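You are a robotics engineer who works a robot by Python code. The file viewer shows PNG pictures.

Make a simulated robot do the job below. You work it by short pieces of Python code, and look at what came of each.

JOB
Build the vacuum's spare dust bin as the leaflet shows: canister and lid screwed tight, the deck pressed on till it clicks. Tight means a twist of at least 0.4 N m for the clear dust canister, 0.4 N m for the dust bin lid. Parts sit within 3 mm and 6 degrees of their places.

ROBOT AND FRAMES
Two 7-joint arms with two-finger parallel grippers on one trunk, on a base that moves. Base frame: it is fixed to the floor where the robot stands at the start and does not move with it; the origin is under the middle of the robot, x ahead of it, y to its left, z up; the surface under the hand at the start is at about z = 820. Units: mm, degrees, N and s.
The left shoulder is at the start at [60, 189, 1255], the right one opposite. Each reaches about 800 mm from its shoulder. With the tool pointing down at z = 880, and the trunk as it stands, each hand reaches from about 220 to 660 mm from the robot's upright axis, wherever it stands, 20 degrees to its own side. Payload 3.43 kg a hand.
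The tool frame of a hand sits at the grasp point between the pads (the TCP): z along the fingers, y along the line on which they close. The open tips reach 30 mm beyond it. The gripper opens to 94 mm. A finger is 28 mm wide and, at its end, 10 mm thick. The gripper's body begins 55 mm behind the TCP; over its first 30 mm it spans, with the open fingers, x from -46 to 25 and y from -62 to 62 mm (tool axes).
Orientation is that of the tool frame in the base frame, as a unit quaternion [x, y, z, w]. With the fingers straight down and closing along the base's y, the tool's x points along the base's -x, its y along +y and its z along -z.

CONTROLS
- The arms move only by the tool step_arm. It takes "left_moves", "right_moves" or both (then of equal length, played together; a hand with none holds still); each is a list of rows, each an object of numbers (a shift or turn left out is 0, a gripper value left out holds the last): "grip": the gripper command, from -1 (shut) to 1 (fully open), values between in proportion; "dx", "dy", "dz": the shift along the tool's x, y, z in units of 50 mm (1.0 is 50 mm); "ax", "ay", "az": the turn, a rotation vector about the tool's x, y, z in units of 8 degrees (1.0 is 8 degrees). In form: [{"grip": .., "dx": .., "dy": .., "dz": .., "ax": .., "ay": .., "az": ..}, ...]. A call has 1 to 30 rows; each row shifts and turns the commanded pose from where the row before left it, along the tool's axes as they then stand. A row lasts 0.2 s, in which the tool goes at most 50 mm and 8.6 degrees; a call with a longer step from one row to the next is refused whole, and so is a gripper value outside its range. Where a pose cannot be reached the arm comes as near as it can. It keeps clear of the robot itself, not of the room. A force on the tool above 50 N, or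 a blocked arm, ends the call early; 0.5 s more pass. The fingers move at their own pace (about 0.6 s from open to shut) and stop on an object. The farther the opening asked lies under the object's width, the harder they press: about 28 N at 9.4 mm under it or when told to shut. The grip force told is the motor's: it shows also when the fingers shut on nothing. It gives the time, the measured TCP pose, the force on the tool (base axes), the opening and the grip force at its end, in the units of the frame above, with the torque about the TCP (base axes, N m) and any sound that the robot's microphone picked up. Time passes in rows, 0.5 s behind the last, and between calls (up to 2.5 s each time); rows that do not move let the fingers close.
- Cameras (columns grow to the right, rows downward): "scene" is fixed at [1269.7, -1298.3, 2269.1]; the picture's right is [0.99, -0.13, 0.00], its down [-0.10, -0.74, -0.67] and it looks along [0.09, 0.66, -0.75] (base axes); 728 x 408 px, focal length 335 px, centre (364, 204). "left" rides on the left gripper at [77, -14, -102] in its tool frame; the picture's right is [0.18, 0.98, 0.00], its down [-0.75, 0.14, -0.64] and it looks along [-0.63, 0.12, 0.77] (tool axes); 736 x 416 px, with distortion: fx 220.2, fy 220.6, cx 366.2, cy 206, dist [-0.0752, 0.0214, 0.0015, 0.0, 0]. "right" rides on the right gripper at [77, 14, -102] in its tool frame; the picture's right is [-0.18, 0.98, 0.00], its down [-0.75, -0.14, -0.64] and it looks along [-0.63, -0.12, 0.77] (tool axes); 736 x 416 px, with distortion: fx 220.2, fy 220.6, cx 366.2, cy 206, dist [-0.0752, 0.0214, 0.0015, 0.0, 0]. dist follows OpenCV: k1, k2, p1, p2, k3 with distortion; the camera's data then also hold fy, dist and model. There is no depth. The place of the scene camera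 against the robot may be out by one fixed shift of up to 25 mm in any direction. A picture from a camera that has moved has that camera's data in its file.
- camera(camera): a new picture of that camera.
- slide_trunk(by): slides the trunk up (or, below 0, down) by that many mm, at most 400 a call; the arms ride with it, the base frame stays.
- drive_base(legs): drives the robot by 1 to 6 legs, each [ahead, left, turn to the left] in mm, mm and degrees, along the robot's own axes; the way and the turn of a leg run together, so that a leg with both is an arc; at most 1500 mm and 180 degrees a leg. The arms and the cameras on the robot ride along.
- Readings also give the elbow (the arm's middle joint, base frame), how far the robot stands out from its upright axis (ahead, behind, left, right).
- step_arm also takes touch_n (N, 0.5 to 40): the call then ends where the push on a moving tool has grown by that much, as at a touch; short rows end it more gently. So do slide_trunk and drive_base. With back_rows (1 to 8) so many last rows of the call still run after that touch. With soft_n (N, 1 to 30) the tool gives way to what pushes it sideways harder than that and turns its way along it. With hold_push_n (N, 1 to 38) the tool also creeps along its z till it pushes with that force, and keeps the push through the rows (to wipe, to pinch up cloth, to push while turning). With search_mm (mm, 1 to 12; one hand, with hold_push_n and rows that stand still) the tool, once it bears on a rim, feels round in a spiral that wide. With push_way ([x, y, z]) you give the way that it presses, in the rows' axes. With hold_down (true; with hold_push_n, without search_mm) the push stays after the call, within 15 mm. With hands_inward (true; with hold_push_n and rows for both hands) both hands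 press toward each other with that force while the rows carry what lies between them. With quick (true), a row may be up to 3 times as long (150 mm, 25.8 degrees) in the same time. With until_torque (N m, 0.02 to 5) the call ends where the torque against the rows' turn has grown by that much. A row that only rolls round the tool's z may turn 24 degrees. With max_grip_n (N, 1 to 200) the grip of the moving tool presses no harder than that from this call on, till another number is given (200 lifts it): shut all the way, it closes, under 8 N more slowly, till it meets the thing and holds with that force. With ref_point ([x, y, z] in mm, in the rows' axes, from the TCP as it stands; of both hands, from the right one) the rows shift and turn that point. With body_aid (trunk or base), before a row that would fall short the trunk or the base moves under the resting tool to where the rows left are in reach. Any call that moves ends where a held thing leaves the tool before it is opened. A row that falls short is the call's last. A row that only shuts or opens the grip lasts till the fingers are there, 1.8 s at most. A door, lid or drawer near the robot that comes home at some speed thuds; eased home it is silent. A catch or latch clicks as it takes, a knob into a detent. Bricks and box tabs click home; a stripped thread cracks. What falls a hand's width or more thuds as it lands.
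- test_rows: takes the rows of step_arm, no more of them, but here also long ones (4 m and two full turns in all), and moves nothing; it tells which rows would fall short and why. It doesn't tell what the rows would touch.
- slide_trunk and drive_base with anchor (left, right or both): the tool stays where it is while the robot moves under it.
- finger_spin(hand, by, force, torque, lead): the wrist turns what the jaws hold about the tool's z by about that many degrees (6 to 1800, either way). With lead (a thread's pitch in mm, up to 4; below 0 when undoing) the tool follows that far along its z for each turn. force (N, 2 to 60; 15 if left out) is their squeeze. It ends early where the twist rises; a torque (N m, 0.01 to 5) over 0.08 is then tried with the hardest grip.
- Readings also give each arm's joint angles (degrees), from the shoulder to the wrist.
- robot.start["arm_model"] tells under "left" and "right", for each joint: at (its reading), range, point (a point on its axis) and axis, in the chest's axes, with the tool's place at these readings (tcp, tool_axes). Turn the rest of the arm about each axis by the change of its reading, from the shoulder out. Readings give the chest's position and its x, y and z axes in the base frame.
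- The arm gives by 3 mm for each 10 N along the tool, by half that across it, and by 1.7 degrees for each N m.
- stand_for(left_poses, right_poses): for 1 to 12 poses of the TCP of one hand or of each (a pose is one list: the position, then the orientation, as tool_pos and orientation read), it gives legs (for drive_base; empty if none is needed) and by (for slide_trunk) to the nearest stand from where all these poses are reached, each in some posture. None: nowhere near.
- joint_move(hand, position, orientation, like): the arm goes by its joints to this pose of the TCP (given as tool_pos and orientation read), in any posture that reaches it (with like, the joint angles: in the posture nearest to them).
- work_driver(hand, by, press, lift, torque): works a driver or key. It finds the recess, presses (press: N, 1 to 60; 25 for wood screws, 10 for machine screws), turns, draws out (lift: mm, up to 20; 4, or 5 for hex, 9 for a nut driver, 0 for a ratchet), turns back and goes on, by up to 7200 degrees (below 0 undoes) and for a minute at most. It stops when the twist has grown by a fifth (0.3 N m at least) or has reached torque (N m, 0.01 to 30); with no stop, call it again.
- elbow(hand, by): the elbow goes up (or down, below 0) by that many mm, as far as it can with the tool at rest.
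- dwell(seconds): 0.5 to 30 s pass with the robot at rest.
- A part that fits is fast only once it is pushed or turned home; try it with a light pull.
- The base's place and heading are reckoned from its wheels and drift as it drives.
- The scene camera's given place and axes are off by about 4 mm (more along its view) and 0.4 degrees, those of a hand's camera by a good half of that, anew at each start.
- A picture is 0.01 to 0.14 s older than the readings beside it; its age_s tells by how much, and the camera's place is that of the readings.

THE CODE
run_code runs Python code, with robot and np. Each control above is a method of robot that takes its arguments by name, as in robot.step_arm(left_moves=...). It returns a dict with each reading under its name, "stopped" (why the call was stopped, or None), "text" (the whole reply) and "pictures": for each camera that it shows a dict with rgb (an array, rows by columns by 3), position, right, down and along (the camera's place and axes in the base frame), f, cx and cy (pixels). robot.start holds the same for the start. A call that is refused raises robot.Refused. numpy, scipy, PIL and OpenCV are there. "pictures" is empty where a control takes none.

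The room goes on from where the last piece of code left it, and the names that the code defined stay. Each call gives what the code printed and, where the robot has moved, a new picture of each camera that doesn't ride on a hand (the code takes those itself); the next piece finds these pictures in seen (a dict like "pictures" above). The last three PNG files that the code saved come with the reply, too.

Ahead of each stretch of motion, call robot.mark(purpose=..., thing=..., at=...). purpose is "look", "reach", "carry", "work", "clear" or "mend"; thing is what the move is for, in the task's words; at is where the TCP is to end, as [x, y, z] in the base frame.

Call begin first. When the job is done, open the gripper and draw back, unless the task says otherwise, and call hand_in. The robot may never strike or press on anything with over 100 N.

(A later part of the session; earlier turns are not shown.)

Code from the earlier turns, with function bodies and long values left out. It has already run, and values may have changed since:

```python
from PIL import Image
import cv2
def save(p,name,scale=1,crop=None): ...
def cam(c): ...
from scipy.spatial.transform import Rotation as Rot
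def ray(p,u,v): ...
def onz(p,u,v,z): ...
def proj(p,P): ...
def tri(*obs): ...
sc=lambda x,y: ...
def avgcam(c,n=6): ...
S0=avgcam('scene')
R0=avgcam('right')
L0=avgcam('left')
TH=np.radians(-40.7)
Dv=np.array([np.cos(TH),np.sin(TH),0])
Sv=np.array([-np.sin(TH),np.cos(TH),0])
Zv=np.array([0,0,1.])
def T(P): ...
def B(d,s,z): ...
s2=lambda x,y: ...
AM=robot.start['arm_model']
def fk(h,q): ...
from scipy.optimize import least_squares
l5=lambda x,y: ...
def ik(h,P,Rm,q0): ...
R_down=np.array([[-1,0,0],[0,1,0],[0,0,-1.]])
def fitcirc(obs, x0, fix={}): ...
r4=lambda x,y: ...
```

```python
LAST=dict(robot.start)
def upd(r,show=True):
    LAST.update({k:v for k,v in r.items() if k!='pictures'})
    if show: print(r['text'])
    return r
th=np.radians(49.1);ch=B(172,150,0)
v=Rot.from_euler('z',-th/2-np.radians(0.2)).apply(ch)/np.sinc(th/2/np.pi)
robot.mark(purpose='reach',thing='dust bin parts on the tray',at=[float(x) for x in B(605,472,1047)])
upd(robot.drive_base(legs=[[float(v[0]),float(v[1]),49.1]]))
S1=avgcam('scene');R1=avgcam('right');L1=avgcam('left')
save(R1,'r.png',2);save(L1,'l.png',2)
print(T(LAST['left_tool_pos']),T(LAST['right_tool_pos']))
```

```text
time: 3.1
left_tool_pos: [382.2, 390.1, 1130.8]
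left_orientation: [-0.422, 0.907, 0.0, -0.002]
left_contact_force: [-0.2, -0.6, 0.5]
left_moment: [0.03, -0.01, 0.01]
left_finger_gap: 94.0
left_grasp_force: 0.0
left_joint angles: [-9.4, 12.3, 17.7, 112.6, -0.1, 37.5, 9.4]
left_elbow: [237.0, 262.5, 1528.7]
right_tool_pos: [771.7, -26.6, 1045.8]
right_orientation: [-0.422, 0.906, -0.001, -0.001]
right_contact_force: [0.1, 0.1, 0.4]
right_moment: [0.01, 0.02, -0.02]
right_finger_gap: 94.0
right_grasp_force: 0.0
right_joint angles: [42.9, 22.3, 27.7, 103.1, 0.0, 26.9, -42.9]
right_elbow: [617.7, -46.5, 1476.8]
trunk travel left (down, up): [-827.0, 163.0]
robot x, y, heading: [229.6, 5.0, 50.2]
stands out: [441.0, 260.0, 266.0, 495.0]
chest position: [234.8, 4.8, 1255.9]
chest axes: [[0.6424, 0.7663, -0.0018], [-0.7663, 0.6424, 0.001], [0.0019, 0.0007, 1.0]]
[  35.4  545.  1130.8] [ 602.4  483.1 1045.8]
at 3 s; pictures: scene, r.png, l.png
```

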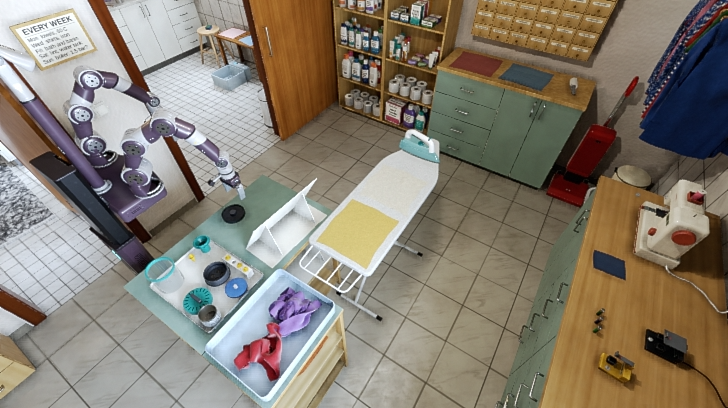

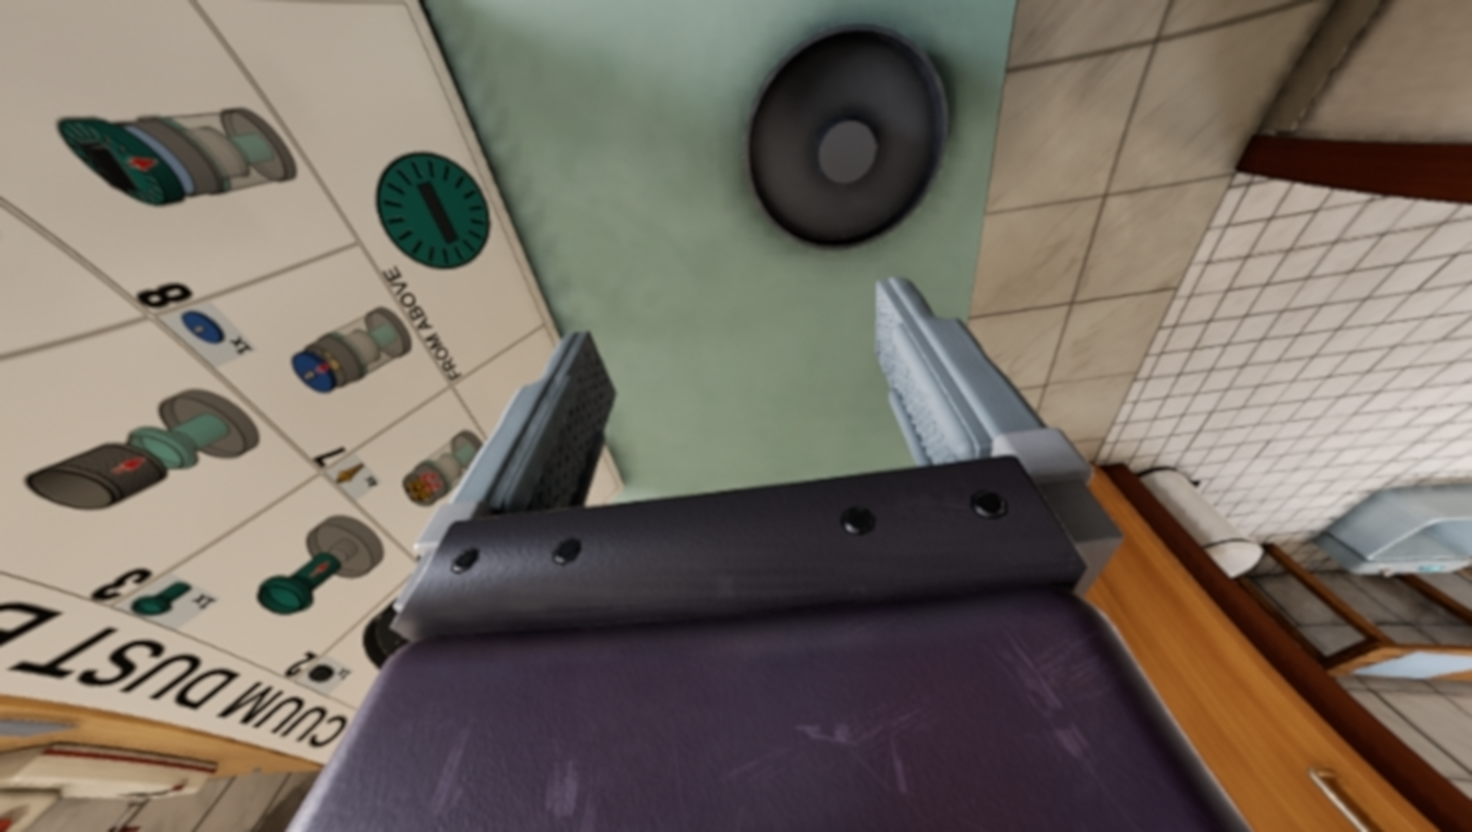

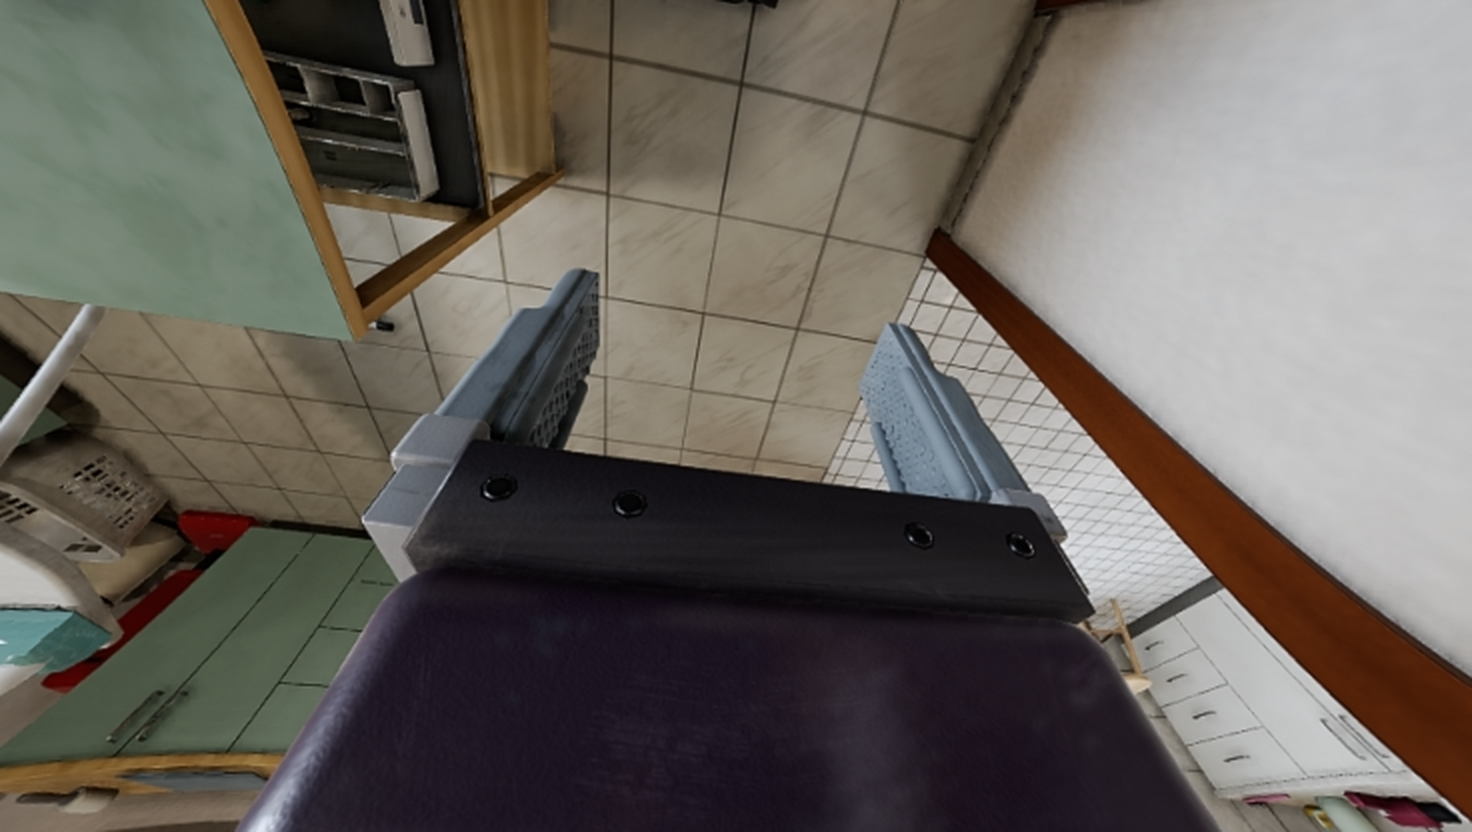

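```python
def rect(p,O,U,V,w,h,sc_):
    xs=np.arange(int(w*sc_))/sc_;ys=np.arange(int(h*sc_))/sc_
    X,Y=np.meshgrid(xs,ys);P=O+X[...,None]*U+Y[...,None]*V
    return sample(p,P)
def projf(p,P):
    P=P-p['position'];z=P@p['along'];x=P@p['right']/z;y=P@p['down']/z
    if 'dist' in p:
        k1,k2,p1,p2,_=p['dist'];r2=x*x+y*y;g=1+k1*r2+k2*r2*r2
        x,y=x*g+2*p1*x*y+p2*(r2+2*x*x),y*g+p1*(r2+2*y*y)+2*p2*x*y
    u=x*p['f']+p['cx'];v=y*p.get('fy',p['f'])+p['cy']
    return np.where(z>0,u,-100),np.where(z>0,v,-100)
def sample(p,P):
    u,v=projf(p,P)
    return np.clip(cv2.remap(np.array(p['rgb'],np.float32),np.clip(u-.5,-100,2000).astype(np.float32),np.clip(v-.5,-100,2000).astype(np.float32),cv2.INTER_CUBIC),0,255).astype(np.uint8)
LO=B(921,780,1099);LU=-Sv;LV=-(0.5*Dv+0.866*Zv)
Image.fromarray(rect(R1,LO,LU,LV,480,340,3.2)).save('a.png')
Image.fromarray(rect(L0,LO+250*LU,LU,LV,230,340,3.2)).save('b.png')
```

```text
at 3 s; pictures: a.png, b.png
```

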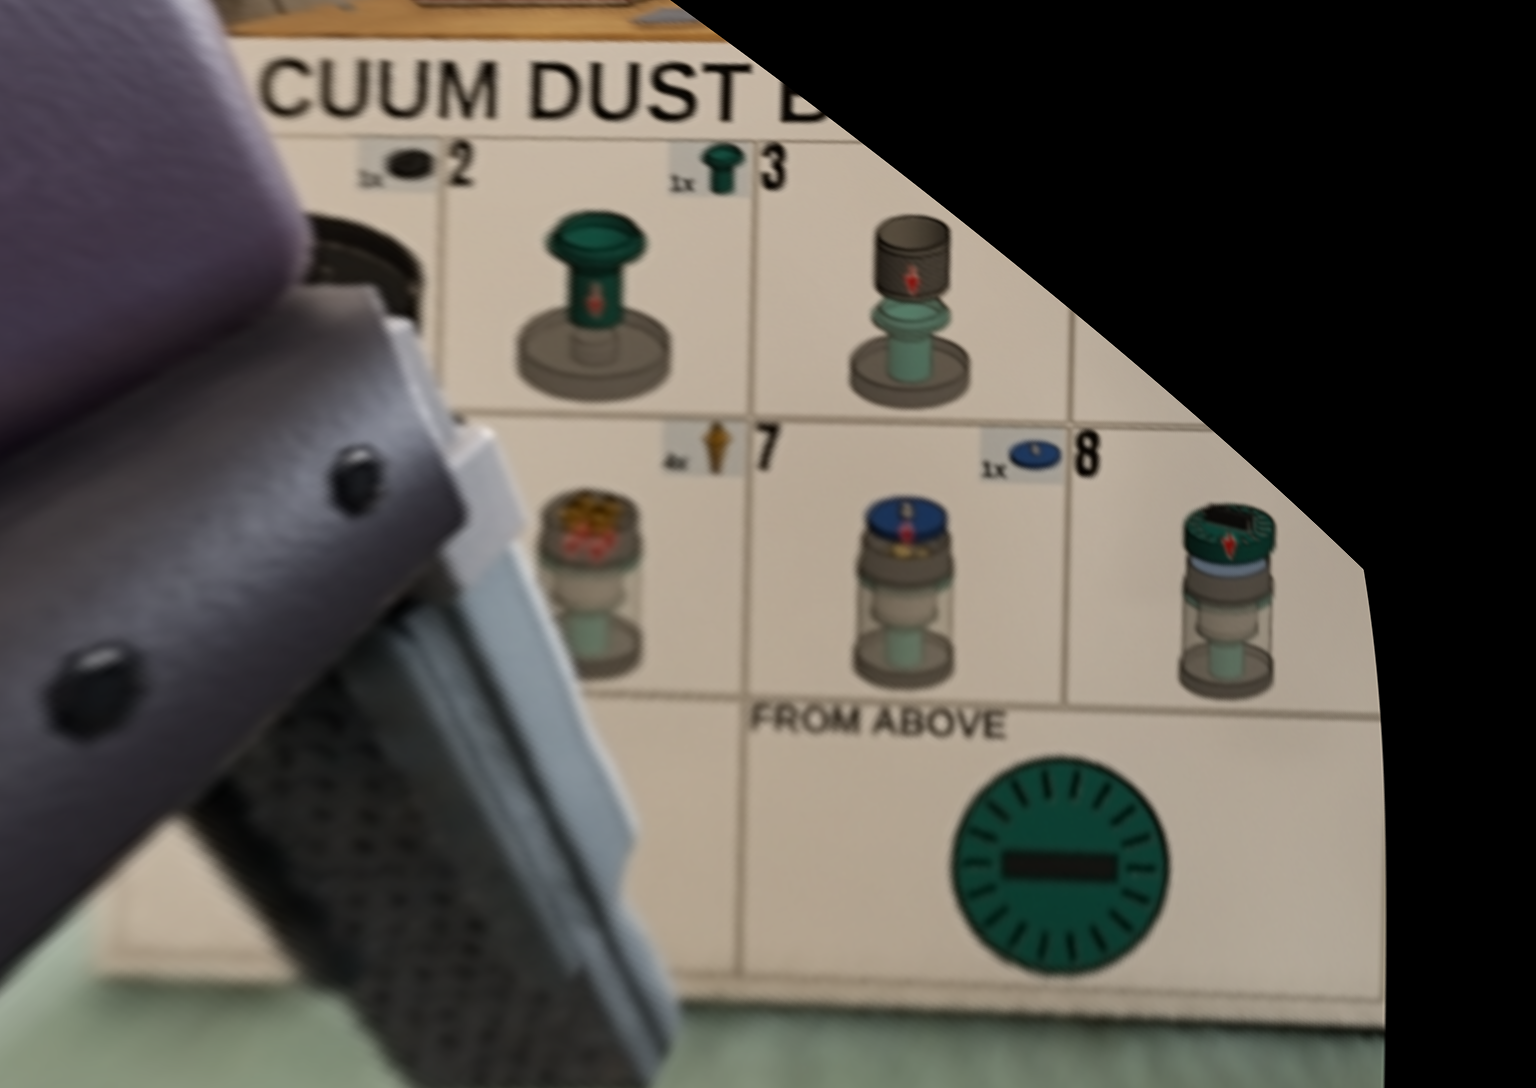

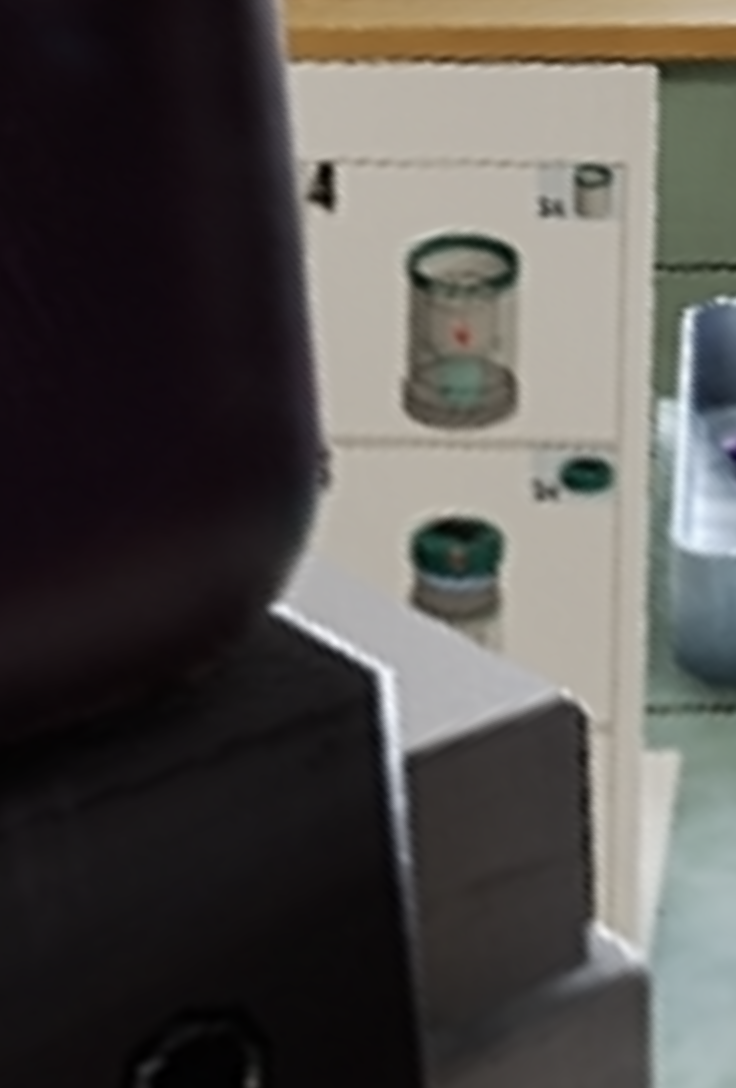

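```python
from scipy.spatial.transform import Slerp
from scipy.ndimage import gaussian_filter1d
RT=Rot.from_euler('z',TH)
def ori(yaw,tilt=0,roll=0):
    # base-frame tool orientation; yaw in table frame; tilt: fingers lean forward
    return RT*Rot.from_euler('z',yaw,degrees=True)*Rot.from_euler('y',-tilt,degrees=True)*Rot.from_euler('x',roll,degrees=True)*Rot.from_matrix(R_down)
def pose(h): return np.array(LAST[h+'_tool_pos'],float),Rot.from_quat(LAST[h+'_orientation'])
def ypr(R):
    e=(RT.inv()*R*Rot.from_matrix(R_down).inv()).as_euler('ZYX',degrees=True);return np.array([e[0],-e[1],e[2]])
def g(mm): return float(np.clip(mm/47-1,-1,1))
def dense(h,wps,blend=0.5,start=None):
    p0,r0=start or pose(h)
    Ps=[p0]+[B(*w[0]) for w in wps];Rs=[r0]
    for w in wps: Rs.append(w[1] if w[1] is not None else Rs[-1])
    c=[0]
    for i in range(1,len(Ps)):
        c.append(c[-1]+max(np.linalg.norm(Ps[i]-Ps[i-1])/50,np.degrees((Rs[i-1].inv()*Rs[i]).magnitude())/8.4,1e-3))
    c=np.array(c);N=1001;u=np.linspace(0,c[-1],N)
    P=np.stack([np.interp(u,c,[p[k] for p in Ps]) for k in range(3)],1)
    Q=Slerp(c,Rot.concatenate(Rs))(np.clip(u,0,c[-1])).as_quat()
    for i in range(1,N):
        if Q[i]@Q[i-1]<0:Q[i]*=-1
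    X=np.c_[P,Q]
    if len(wps)>1 and blend>0:
        Xp=np.r_[2*X[0]-X[:0:-1],X,2*X[-1]-X[-2::-1]]
        X=gaussian_filter1d(Xp,min(blend/c[-1]*N,240),axis=0)[N-1:2*N-1]
    return X,c[-1]
def prof(n,ra=2.):
    t=np.linspace(0,n,2001);ra=min(ra,n/2);v=np.minimum(1,np.minimum(t,n-t)/ra);s=np.r_[0,np.cumsum((v[1:]+v[:-1])/2)];s/=s[-1]
    return np.interp(np.arange(n+1),t,s)
def torows(Ps,Rs):
    rows=[]
    for i in range(1,len(Ps)):
        d=Rs[i-1].inv().apply(Ps[i]-Ps[i-1])/50;a=np.degrees((Rs[i-1].inv()*Rs[i]).as_rotvec())/8
        rows.append(dict(zip(('dx','dy','dz','ax','ay','az'),[float(x) for x in np.r_[d,a]])))
    return rows
def mkrows(X,n):
    s=prof(n)*(len(X)-1);Y=np.stack([np.interp(s,np.arange(len(X)),X[:,k]) for k in range(7)],1)
    return torows(Y[:,:3],[Rot.from_quat(q) for q in Y[:,3:]])
def plan(right=None,left=None,speed=0.9,blend=0.5,grip={},n=None):
    ds={h:dense(h,w,blend) for h,w in (('right',right),('left',left)) if w}
    L=max(d[1] for d in ds.values())
    n=n or int(min(30,max(2,np.ceil(L/speed+2))))
    out={}
    for h in ds:
        rows=mkrows(ds[h][0],n)
        if h in grip:
            mm,fr=grip[h] if isinstance(grip[h],tuple) else (grip[h],0.3)
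            for r in rows[int(fr*n):]: r['grip']=g(mm)
        out[h+'_moves']=rows
    return out
def st(h='right',r=None):
    p,R=pose(h)
    print(h,'t',LAST['time'],'T',T(p),'ypr',ypr(R),'F',T(LAST[h+'_contact_force']),'M',[round(float(x),2) for x in T(LAST[h+'_moment'])],'gap',LAST[h+'_finger_gap'],LAST[h+'_grasp_force'],'q',np.array(LAST[h+'_joint angles']),'chest z',LAST['chest position'][2])
KNOWN=set(robot.start.keys())
def rep(r,hs=('right',)):
    upd(r,False)
    ex=[l for l in r['text'].split('\n') if l.split(':')[0] not in KNOWN]
    if r['stopped']: print('STOPPED',r['stopped'])
    if ex: print('  >>',ex)
    for h in hs: st(h)
    return r
def run(pl,**kw):
    return rep(robot.step_arm(**pl,**kw),[k[:-6] for k in pl])
def go(right=None,left=None,speed=0.9,blend=0.5,grip={},n=None,**kw):
    return run(plan(right,left,speed,blend,grip,n),**kw)
def mark(purpose,thing,t): robot.mark(purpose=purpose,thing=thing,at=[round(float(x),1) for x in B(*t)])
def top(p,c,z,w=160,sc_=5):
    # view from above, d up, s to the left
    return rect(p,B(c[0]+w/2,c[1]+w/2,z),-Sv,-Dv,w,w,sc_)
pl=plan(right=[((595,214,985),ori(20))],left=[((345,520,1010),ori(-18,50))])
print(len(pl['left_moves']),robot.test_rows(**pl)['text'])
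save(R1,'r.png',8,(360,0,490,135))
```

```text
18 every row is in reach
at 3 s; pictures: scene, r.png
```

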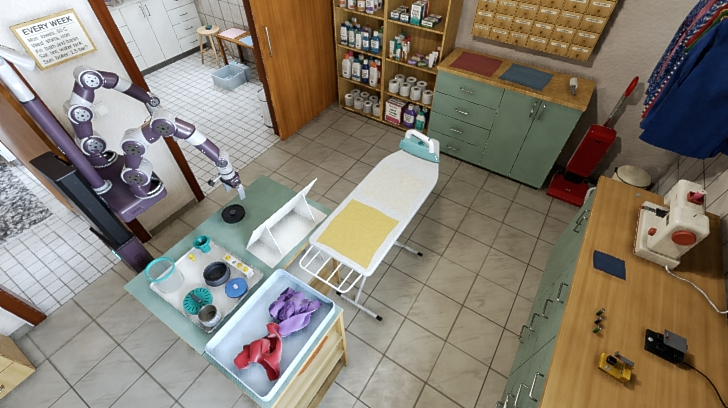

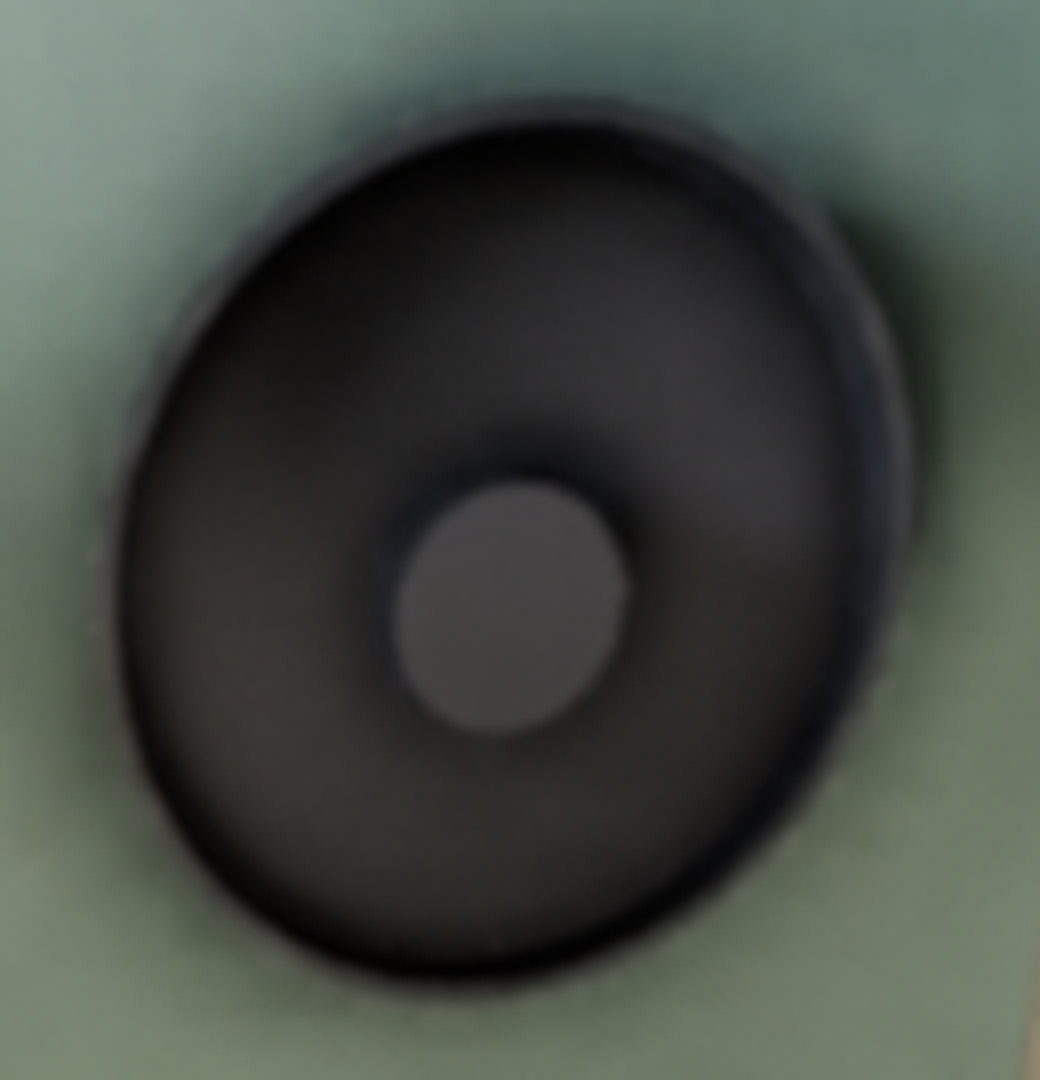

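```python
mark('reach','funnel tube',(595,214,975))
go(right=[((595,214,975),ori(35))],left=[((345,520,1010),ori(-18,50))])
R2=avgcam('right');L2=avgcam('left')
save(R2,'r.png',2);save(L2,'l.png',2)
```

```text
>> ["left joints allow a turn about the tool's z of: [50.0, -320.0]", "right joints allow a turn about the tool's z of: [360.0, -300.0]"]
right t 7.7 T [594.7 213.2 976.1] ypr [35.5 -0.2 -0. ] F [-0.5  0.5  0.6] M [0.01, 0.01, -0.01] gap 94.0 0.1 q [ 91.9  17.9  43.9 119.9   1.3  -1.6 -37.9] chest z 1257.5
left t 7.7 T [ 343.5  521.  1012.2] ypr [-18.2  49.9   0.2] F [-0.4  0.9  0.6] M [0.01, -0.03, -0.01] gap 94.0 0.1 q [ -31.1   30.1   63.    53.8   74.    51.  -136.9] chest z 1257.5
at 8 s; pictures: scene, r.png, l.png
```

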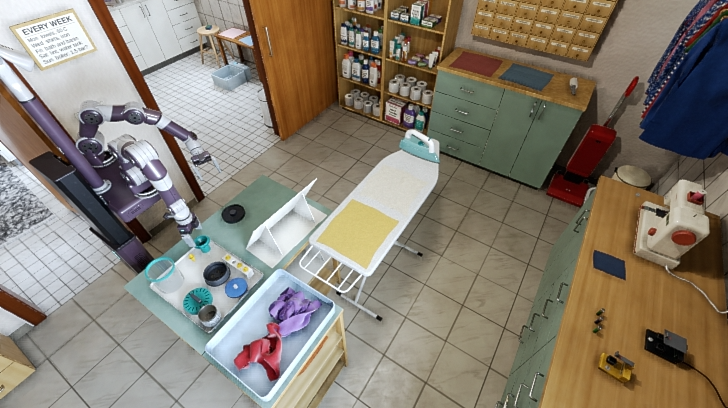

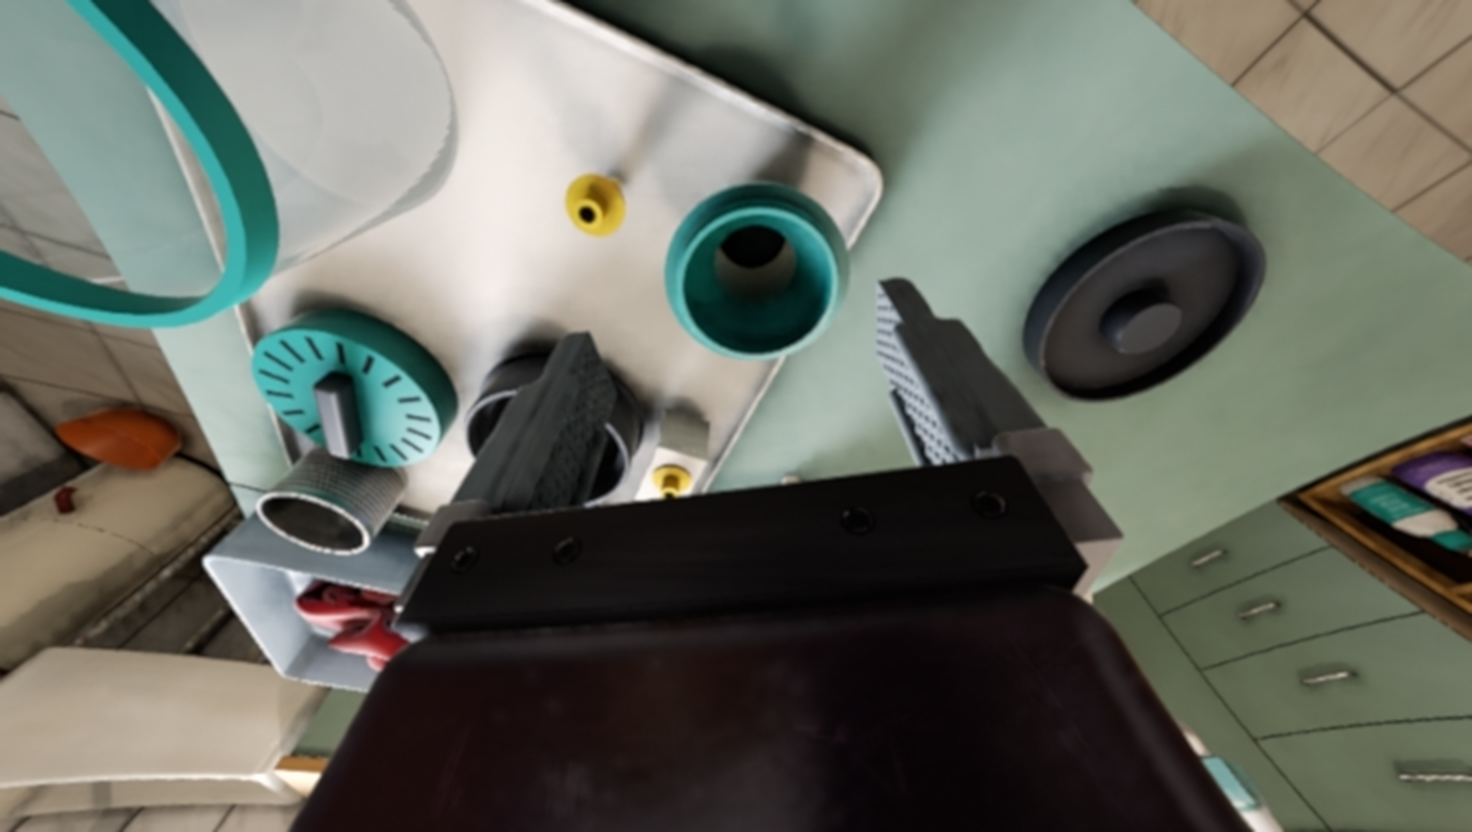

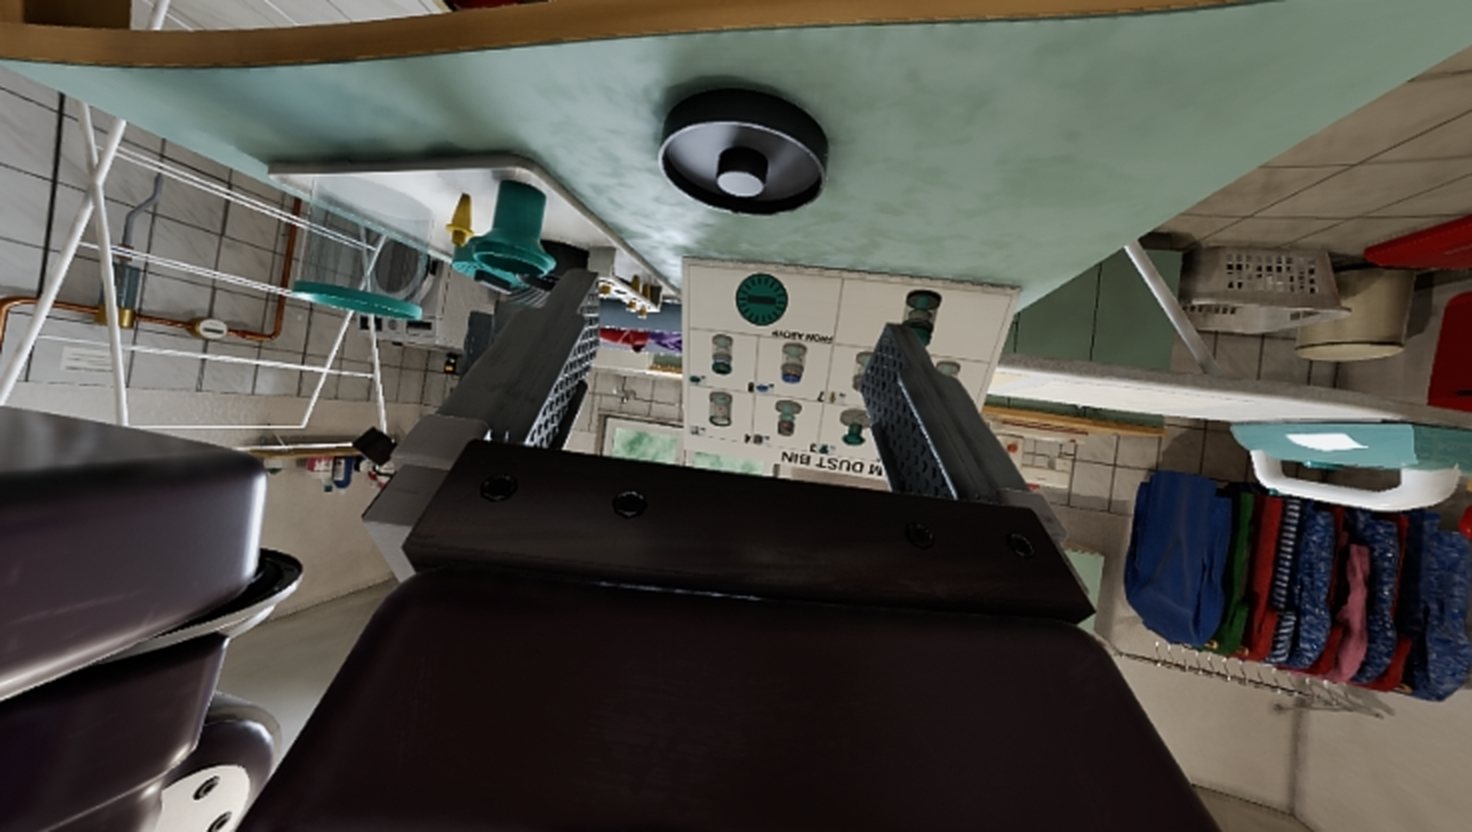

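```python
def samplef(p,P):
    u,v=projf(p,P)
    return cv2.remap(np.array(p['rgb'],np.float32),np.clip(u-.5,-100,2000).astype(np.float32),np.clip(v-.5,-100,2000).astype(np.float32),cv2.INTER_CUBIC)
def edges(p,c,band=3,sign=0,ang=(0,360),ch=None,step=4):
    # c=(d,s,z,r) in table frame; returns picture points of strongest radial edge. sign +1: brighter outward
    angs=ang if isinstance(ang,list) else [ang]
    a=np.radians(np.concatenate([np.arange(x,y,step) for x,y in angs]));rr=c[3]+np.arange(-band,band+.01,0.1)
    U=np.cos(a)[:,None]*Dv+np.sin(a)[:,None]*Sv
    P=B(*c[:3])+U[:,None,:]*rr[None,:,None]
    I=samplef(p,P)
    if ch is not None: G=gaussian_filter1d(ch(I),3,axis=1,order=1,mode='nearest');G=G*sign if sign else abs(G)
    else:
        G=gaussian_filter1d(I,3,axis=1,order=1,mode='nearest');G=G.mean(2)*sign if sign else np.linalg.norm(G,axis=2)
    k=G.argmax(1);ok=(k>1)&(k<len(rr)-2)
    u,v=projf(p,P[np.arange(len(a)),k]);ok&=(u>2)&(u<734)&(v>2)&(v<414)
    return np.c_[u,v][ok]
def cres(obs,y):
    out=[]
    for O,Dd in obs:
        C=B(*y[:3]);Q=O+Dd*((y[2]-O[2])/Dd[:,2])[:,None]
        e=Q[:,:2]-C[:2];n=np.linalg.norm(e,axis=1);u=e/n[:,None]
        dr=(Dd[:,:2]*u).sum(1);out.append((n-y[3])*np.abs(Dd[:,2])/np.hypot(dr,Dd[:,2]))
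    return np.concatenate(out)
def cfit(obs,c,fix=()):
    ob=[(p['position'],np.array([ray(p,u,v)[1] for u,v in pts])) for p,pts in obs]
    free=[i for i in range(4) if i not in fix]
    def full(x):
        y=np.array(c,float);y[free]=x;return y
    s=least_squares(lambda x:cres(ob,full(x)),np.array(c,float)[free],loss='cauchy',f_scale=0.4)
    return full(s.x),round(float(np.median(abs(s.fun))),2)
def auto(views,c,fix=(),band=3,it=3):
    for i in range(it):
        c,e=cfit([(p,edges(p,c,band if i==0 else min(band,2),**kw)) for p,kw in views],c,fix)
    return c,e
def show(p,cs,name=None,box=None,size=900,gam=1,flip=True,pts=[]):
    a=np.radians(np.arange(0,360,6));U=np.cos(a)[:,None]*Dv+np.sin(a)[:,None]*Sv
    uv=np.concatenate([np.stack(projf(p,B(*c[:3])+U*c[3]),1) for c in cs]+[np.stack(projf(p,B(*q)[None]),1) for q in pts])
    if box is None:
        lo=np.maximum(uv.min(0)-14,0).astype(int);hi=np.minimum(uv.max(0)+14,[736,416]).astype(int);box=(lo[0],lo[1],hi[0],hi[1])
    k=size/max(box[2]-box[0],box[3]-box[1])
    im=(255*(np.clip(p['rgb'],0,255)/255)**gam).astype(np.uint8)[box[1]:box[3],box[0]:box[2]]
    im=cv2.resize(im,None,fx=k,fy=k,interpolation=cv2.INTER_CUBIC)
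    for u,v in uv: cv2.circle(im,(int((u-box[0])*k),int((v-box[1])*k)),1,(255,0,0),-1)
    if flip: im=im[::-1,::-1]
    if name: Image.fromarray(im).save(name)
    return im
def tile(ims,name):
    h=max(i.shape[0] for i in ims)
    Image.fromarray(np.concatenate([np.pad(i,((0,h-i.shape[0]),(0,4),(0,0))) for i in ims],1)).save(name)
X,e=tri((R1,360+510/8,606/8),(R2,1146/2,328/2),(L2,740/2,183/2));print(T(X),e)
boss=np.r_[T(X),19]
for vs in ([R1,R2],[R1,L2],[R2,L2],[R1,R2,L2]):
    c=auto([(p,dict(sign=-1)) for p in vs],boss);print(c)
boss=c[0]
for p in (R1,R2,L2): print(auto([(p,dict(sign=-1))],boss,fix=(2,)))
h2=lambda L:[(x/2,y/2) for x,y in L]
print(cfit([(R2,h2([(679,280),(700,228),(760,209),(820,232),(841,280),(815,337),(757,359),(700,334)]))],(595,214,893,32),fix=(2,)))
cs=[boss,(*boss[:2],840,64),(*boss[:2],820,64)]
tile([show(p,cs,size=600,gam=.6) for p in (R1,R2,L2)],'a.png')
cs=[(595,214,893,32),(595,214,883,38),(595,214,823,22)]
tile([show(p,cs,size=600,gam=.8) for p in (R2,L2,L0)],'b.png')
```

```text
[529.5 465.7 845.7] [1.9319225612261268, 2.5832983210267217, 1.5425570800647377]
(array([528.5, 464.9, 846.1,  17.5]), 0.31)
(array([528.4, 465.3, 845.6,  17.5]), 0.31)
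(array([530.2, 466.2, 845. ,  17.1]), 0.3)
(array([528.5, 465.2, 845.7,  17.5]), 0.38)
(array([528.3, 465. , 845.7,  17.5]), 0.17)
(array([531.2, 465.4, 845.7,  15.7]), 0.46)
(array([528.9, 466.5, 845.7,  17.2]), 0.14)
(array([597. , 227.4, 893. ,  36. ]), 0.15)
at 8 s; pictures: a.png, b.png
```

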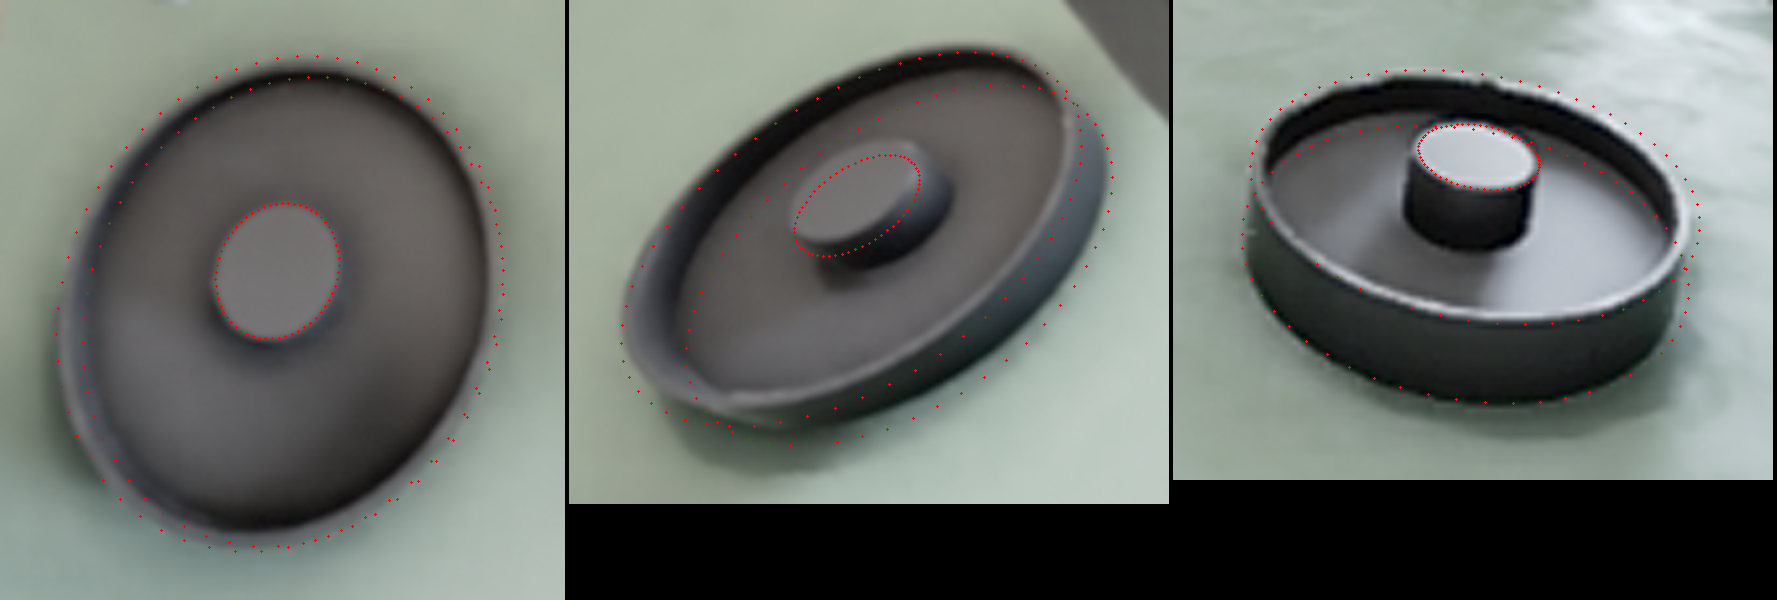

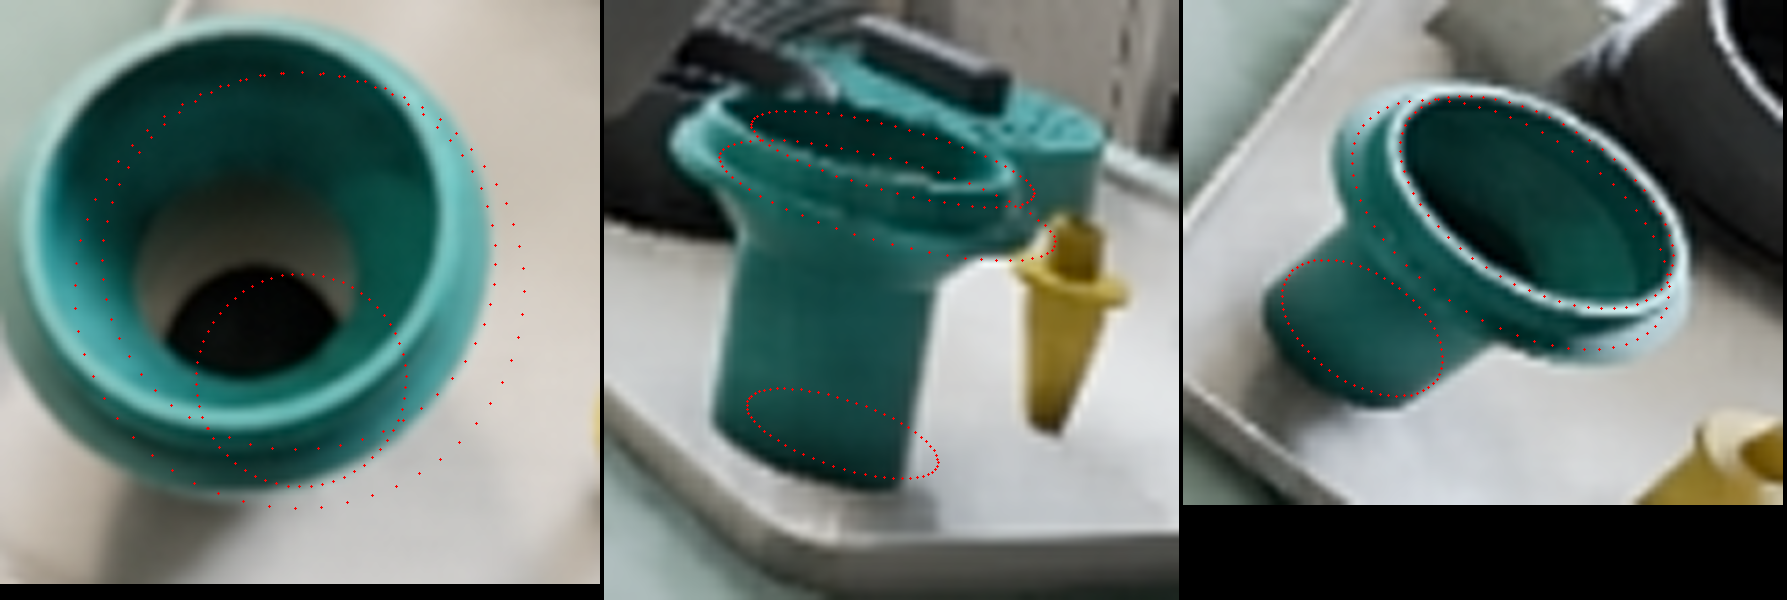

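```python
def tag(p,h,st_=None):
    s=st_ or LAST
    p['h']=h;p['tp']=np.array(s[h+'_tool_pos'],float);p['tr']=Rot.from_quat(s[h+'_orientation']);return p
tag(R2,'right');tag(L2,'left');tag(R0,'right',robot.start);tag(L0,'left',robot.start)
np.set_printoptions(precision=4)
for p in (R0,R2,L0,L2):
    ri=p['tr'].inv();print(ri.apply(p['position']-p['tp']),ri.apply(p['right']),ri.apply(p['down']),ri.apply(p['along']))
np.set_printoptions(precision=1)
def tips(p,gap=94): return [T(p['tp']+p['tr'].apply([x,y,z])) for x,z in [(0,30),(-7,30),(7,30),(0,0),(14,0),(-14,0)] for y in (-gap/2,gap/2)]
tile([show(R2,[],box=(250,150,330,230),pts=tips(R2),flip=False,size=800,gam=.6),show(R2,[],box=(420,125,500,205),pts=tips(R2),flip=False,size=800,gam=.6)],'a.png')
tile([show(R0,[],box=(250,150,330,230),pts=tips(R0),flip=False,size=800,gam=.6),show(dict(R0,rgb=R1['rgb']),[],box=(420,125,500,205),pts=tips(R0),flip=False,size=800,gam=.9)],'b.png')
tile([show(dict(L2,rgb=L1['rgb']),[],box=(240,120,320,200),pts=tips(L2),flip=False,size=800,gam=.6),show(dict(L2,rgb=L1['rgb']),[],box=(410,145,490,225),pts=tips(L2),flip=False,size=800,gam=.6)],'c.png')
```

```text
[  76.5   13.5 -102. ] [-0.1837  0.983   0.0017] [-0.7545 -0.14   -0.6412] [-0.6301 -0.1191  0.7673]
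[  76.0368   13.5371 -102.8994] [-0.1874  0.9822 -0.002 ] [-0.7516 -0.1447 -0.6436] [-0.6324 -0.1192  0.7654]
[  75.8029  -12.9971 -101.3748] [0.1834 0.983  0.0019] [-0.7532  0.1418 -0.6422] [-0.6316  0.1164  0.7665]
[  77.0603  -13.9555 -100.9873] [0.1843 0.9829 0.0022] [-0.7539  0.1428 -0.6412] [-0.6306  0.1165  0.7674]
at 8 s; pictures: a.png, b.png, c.png
```

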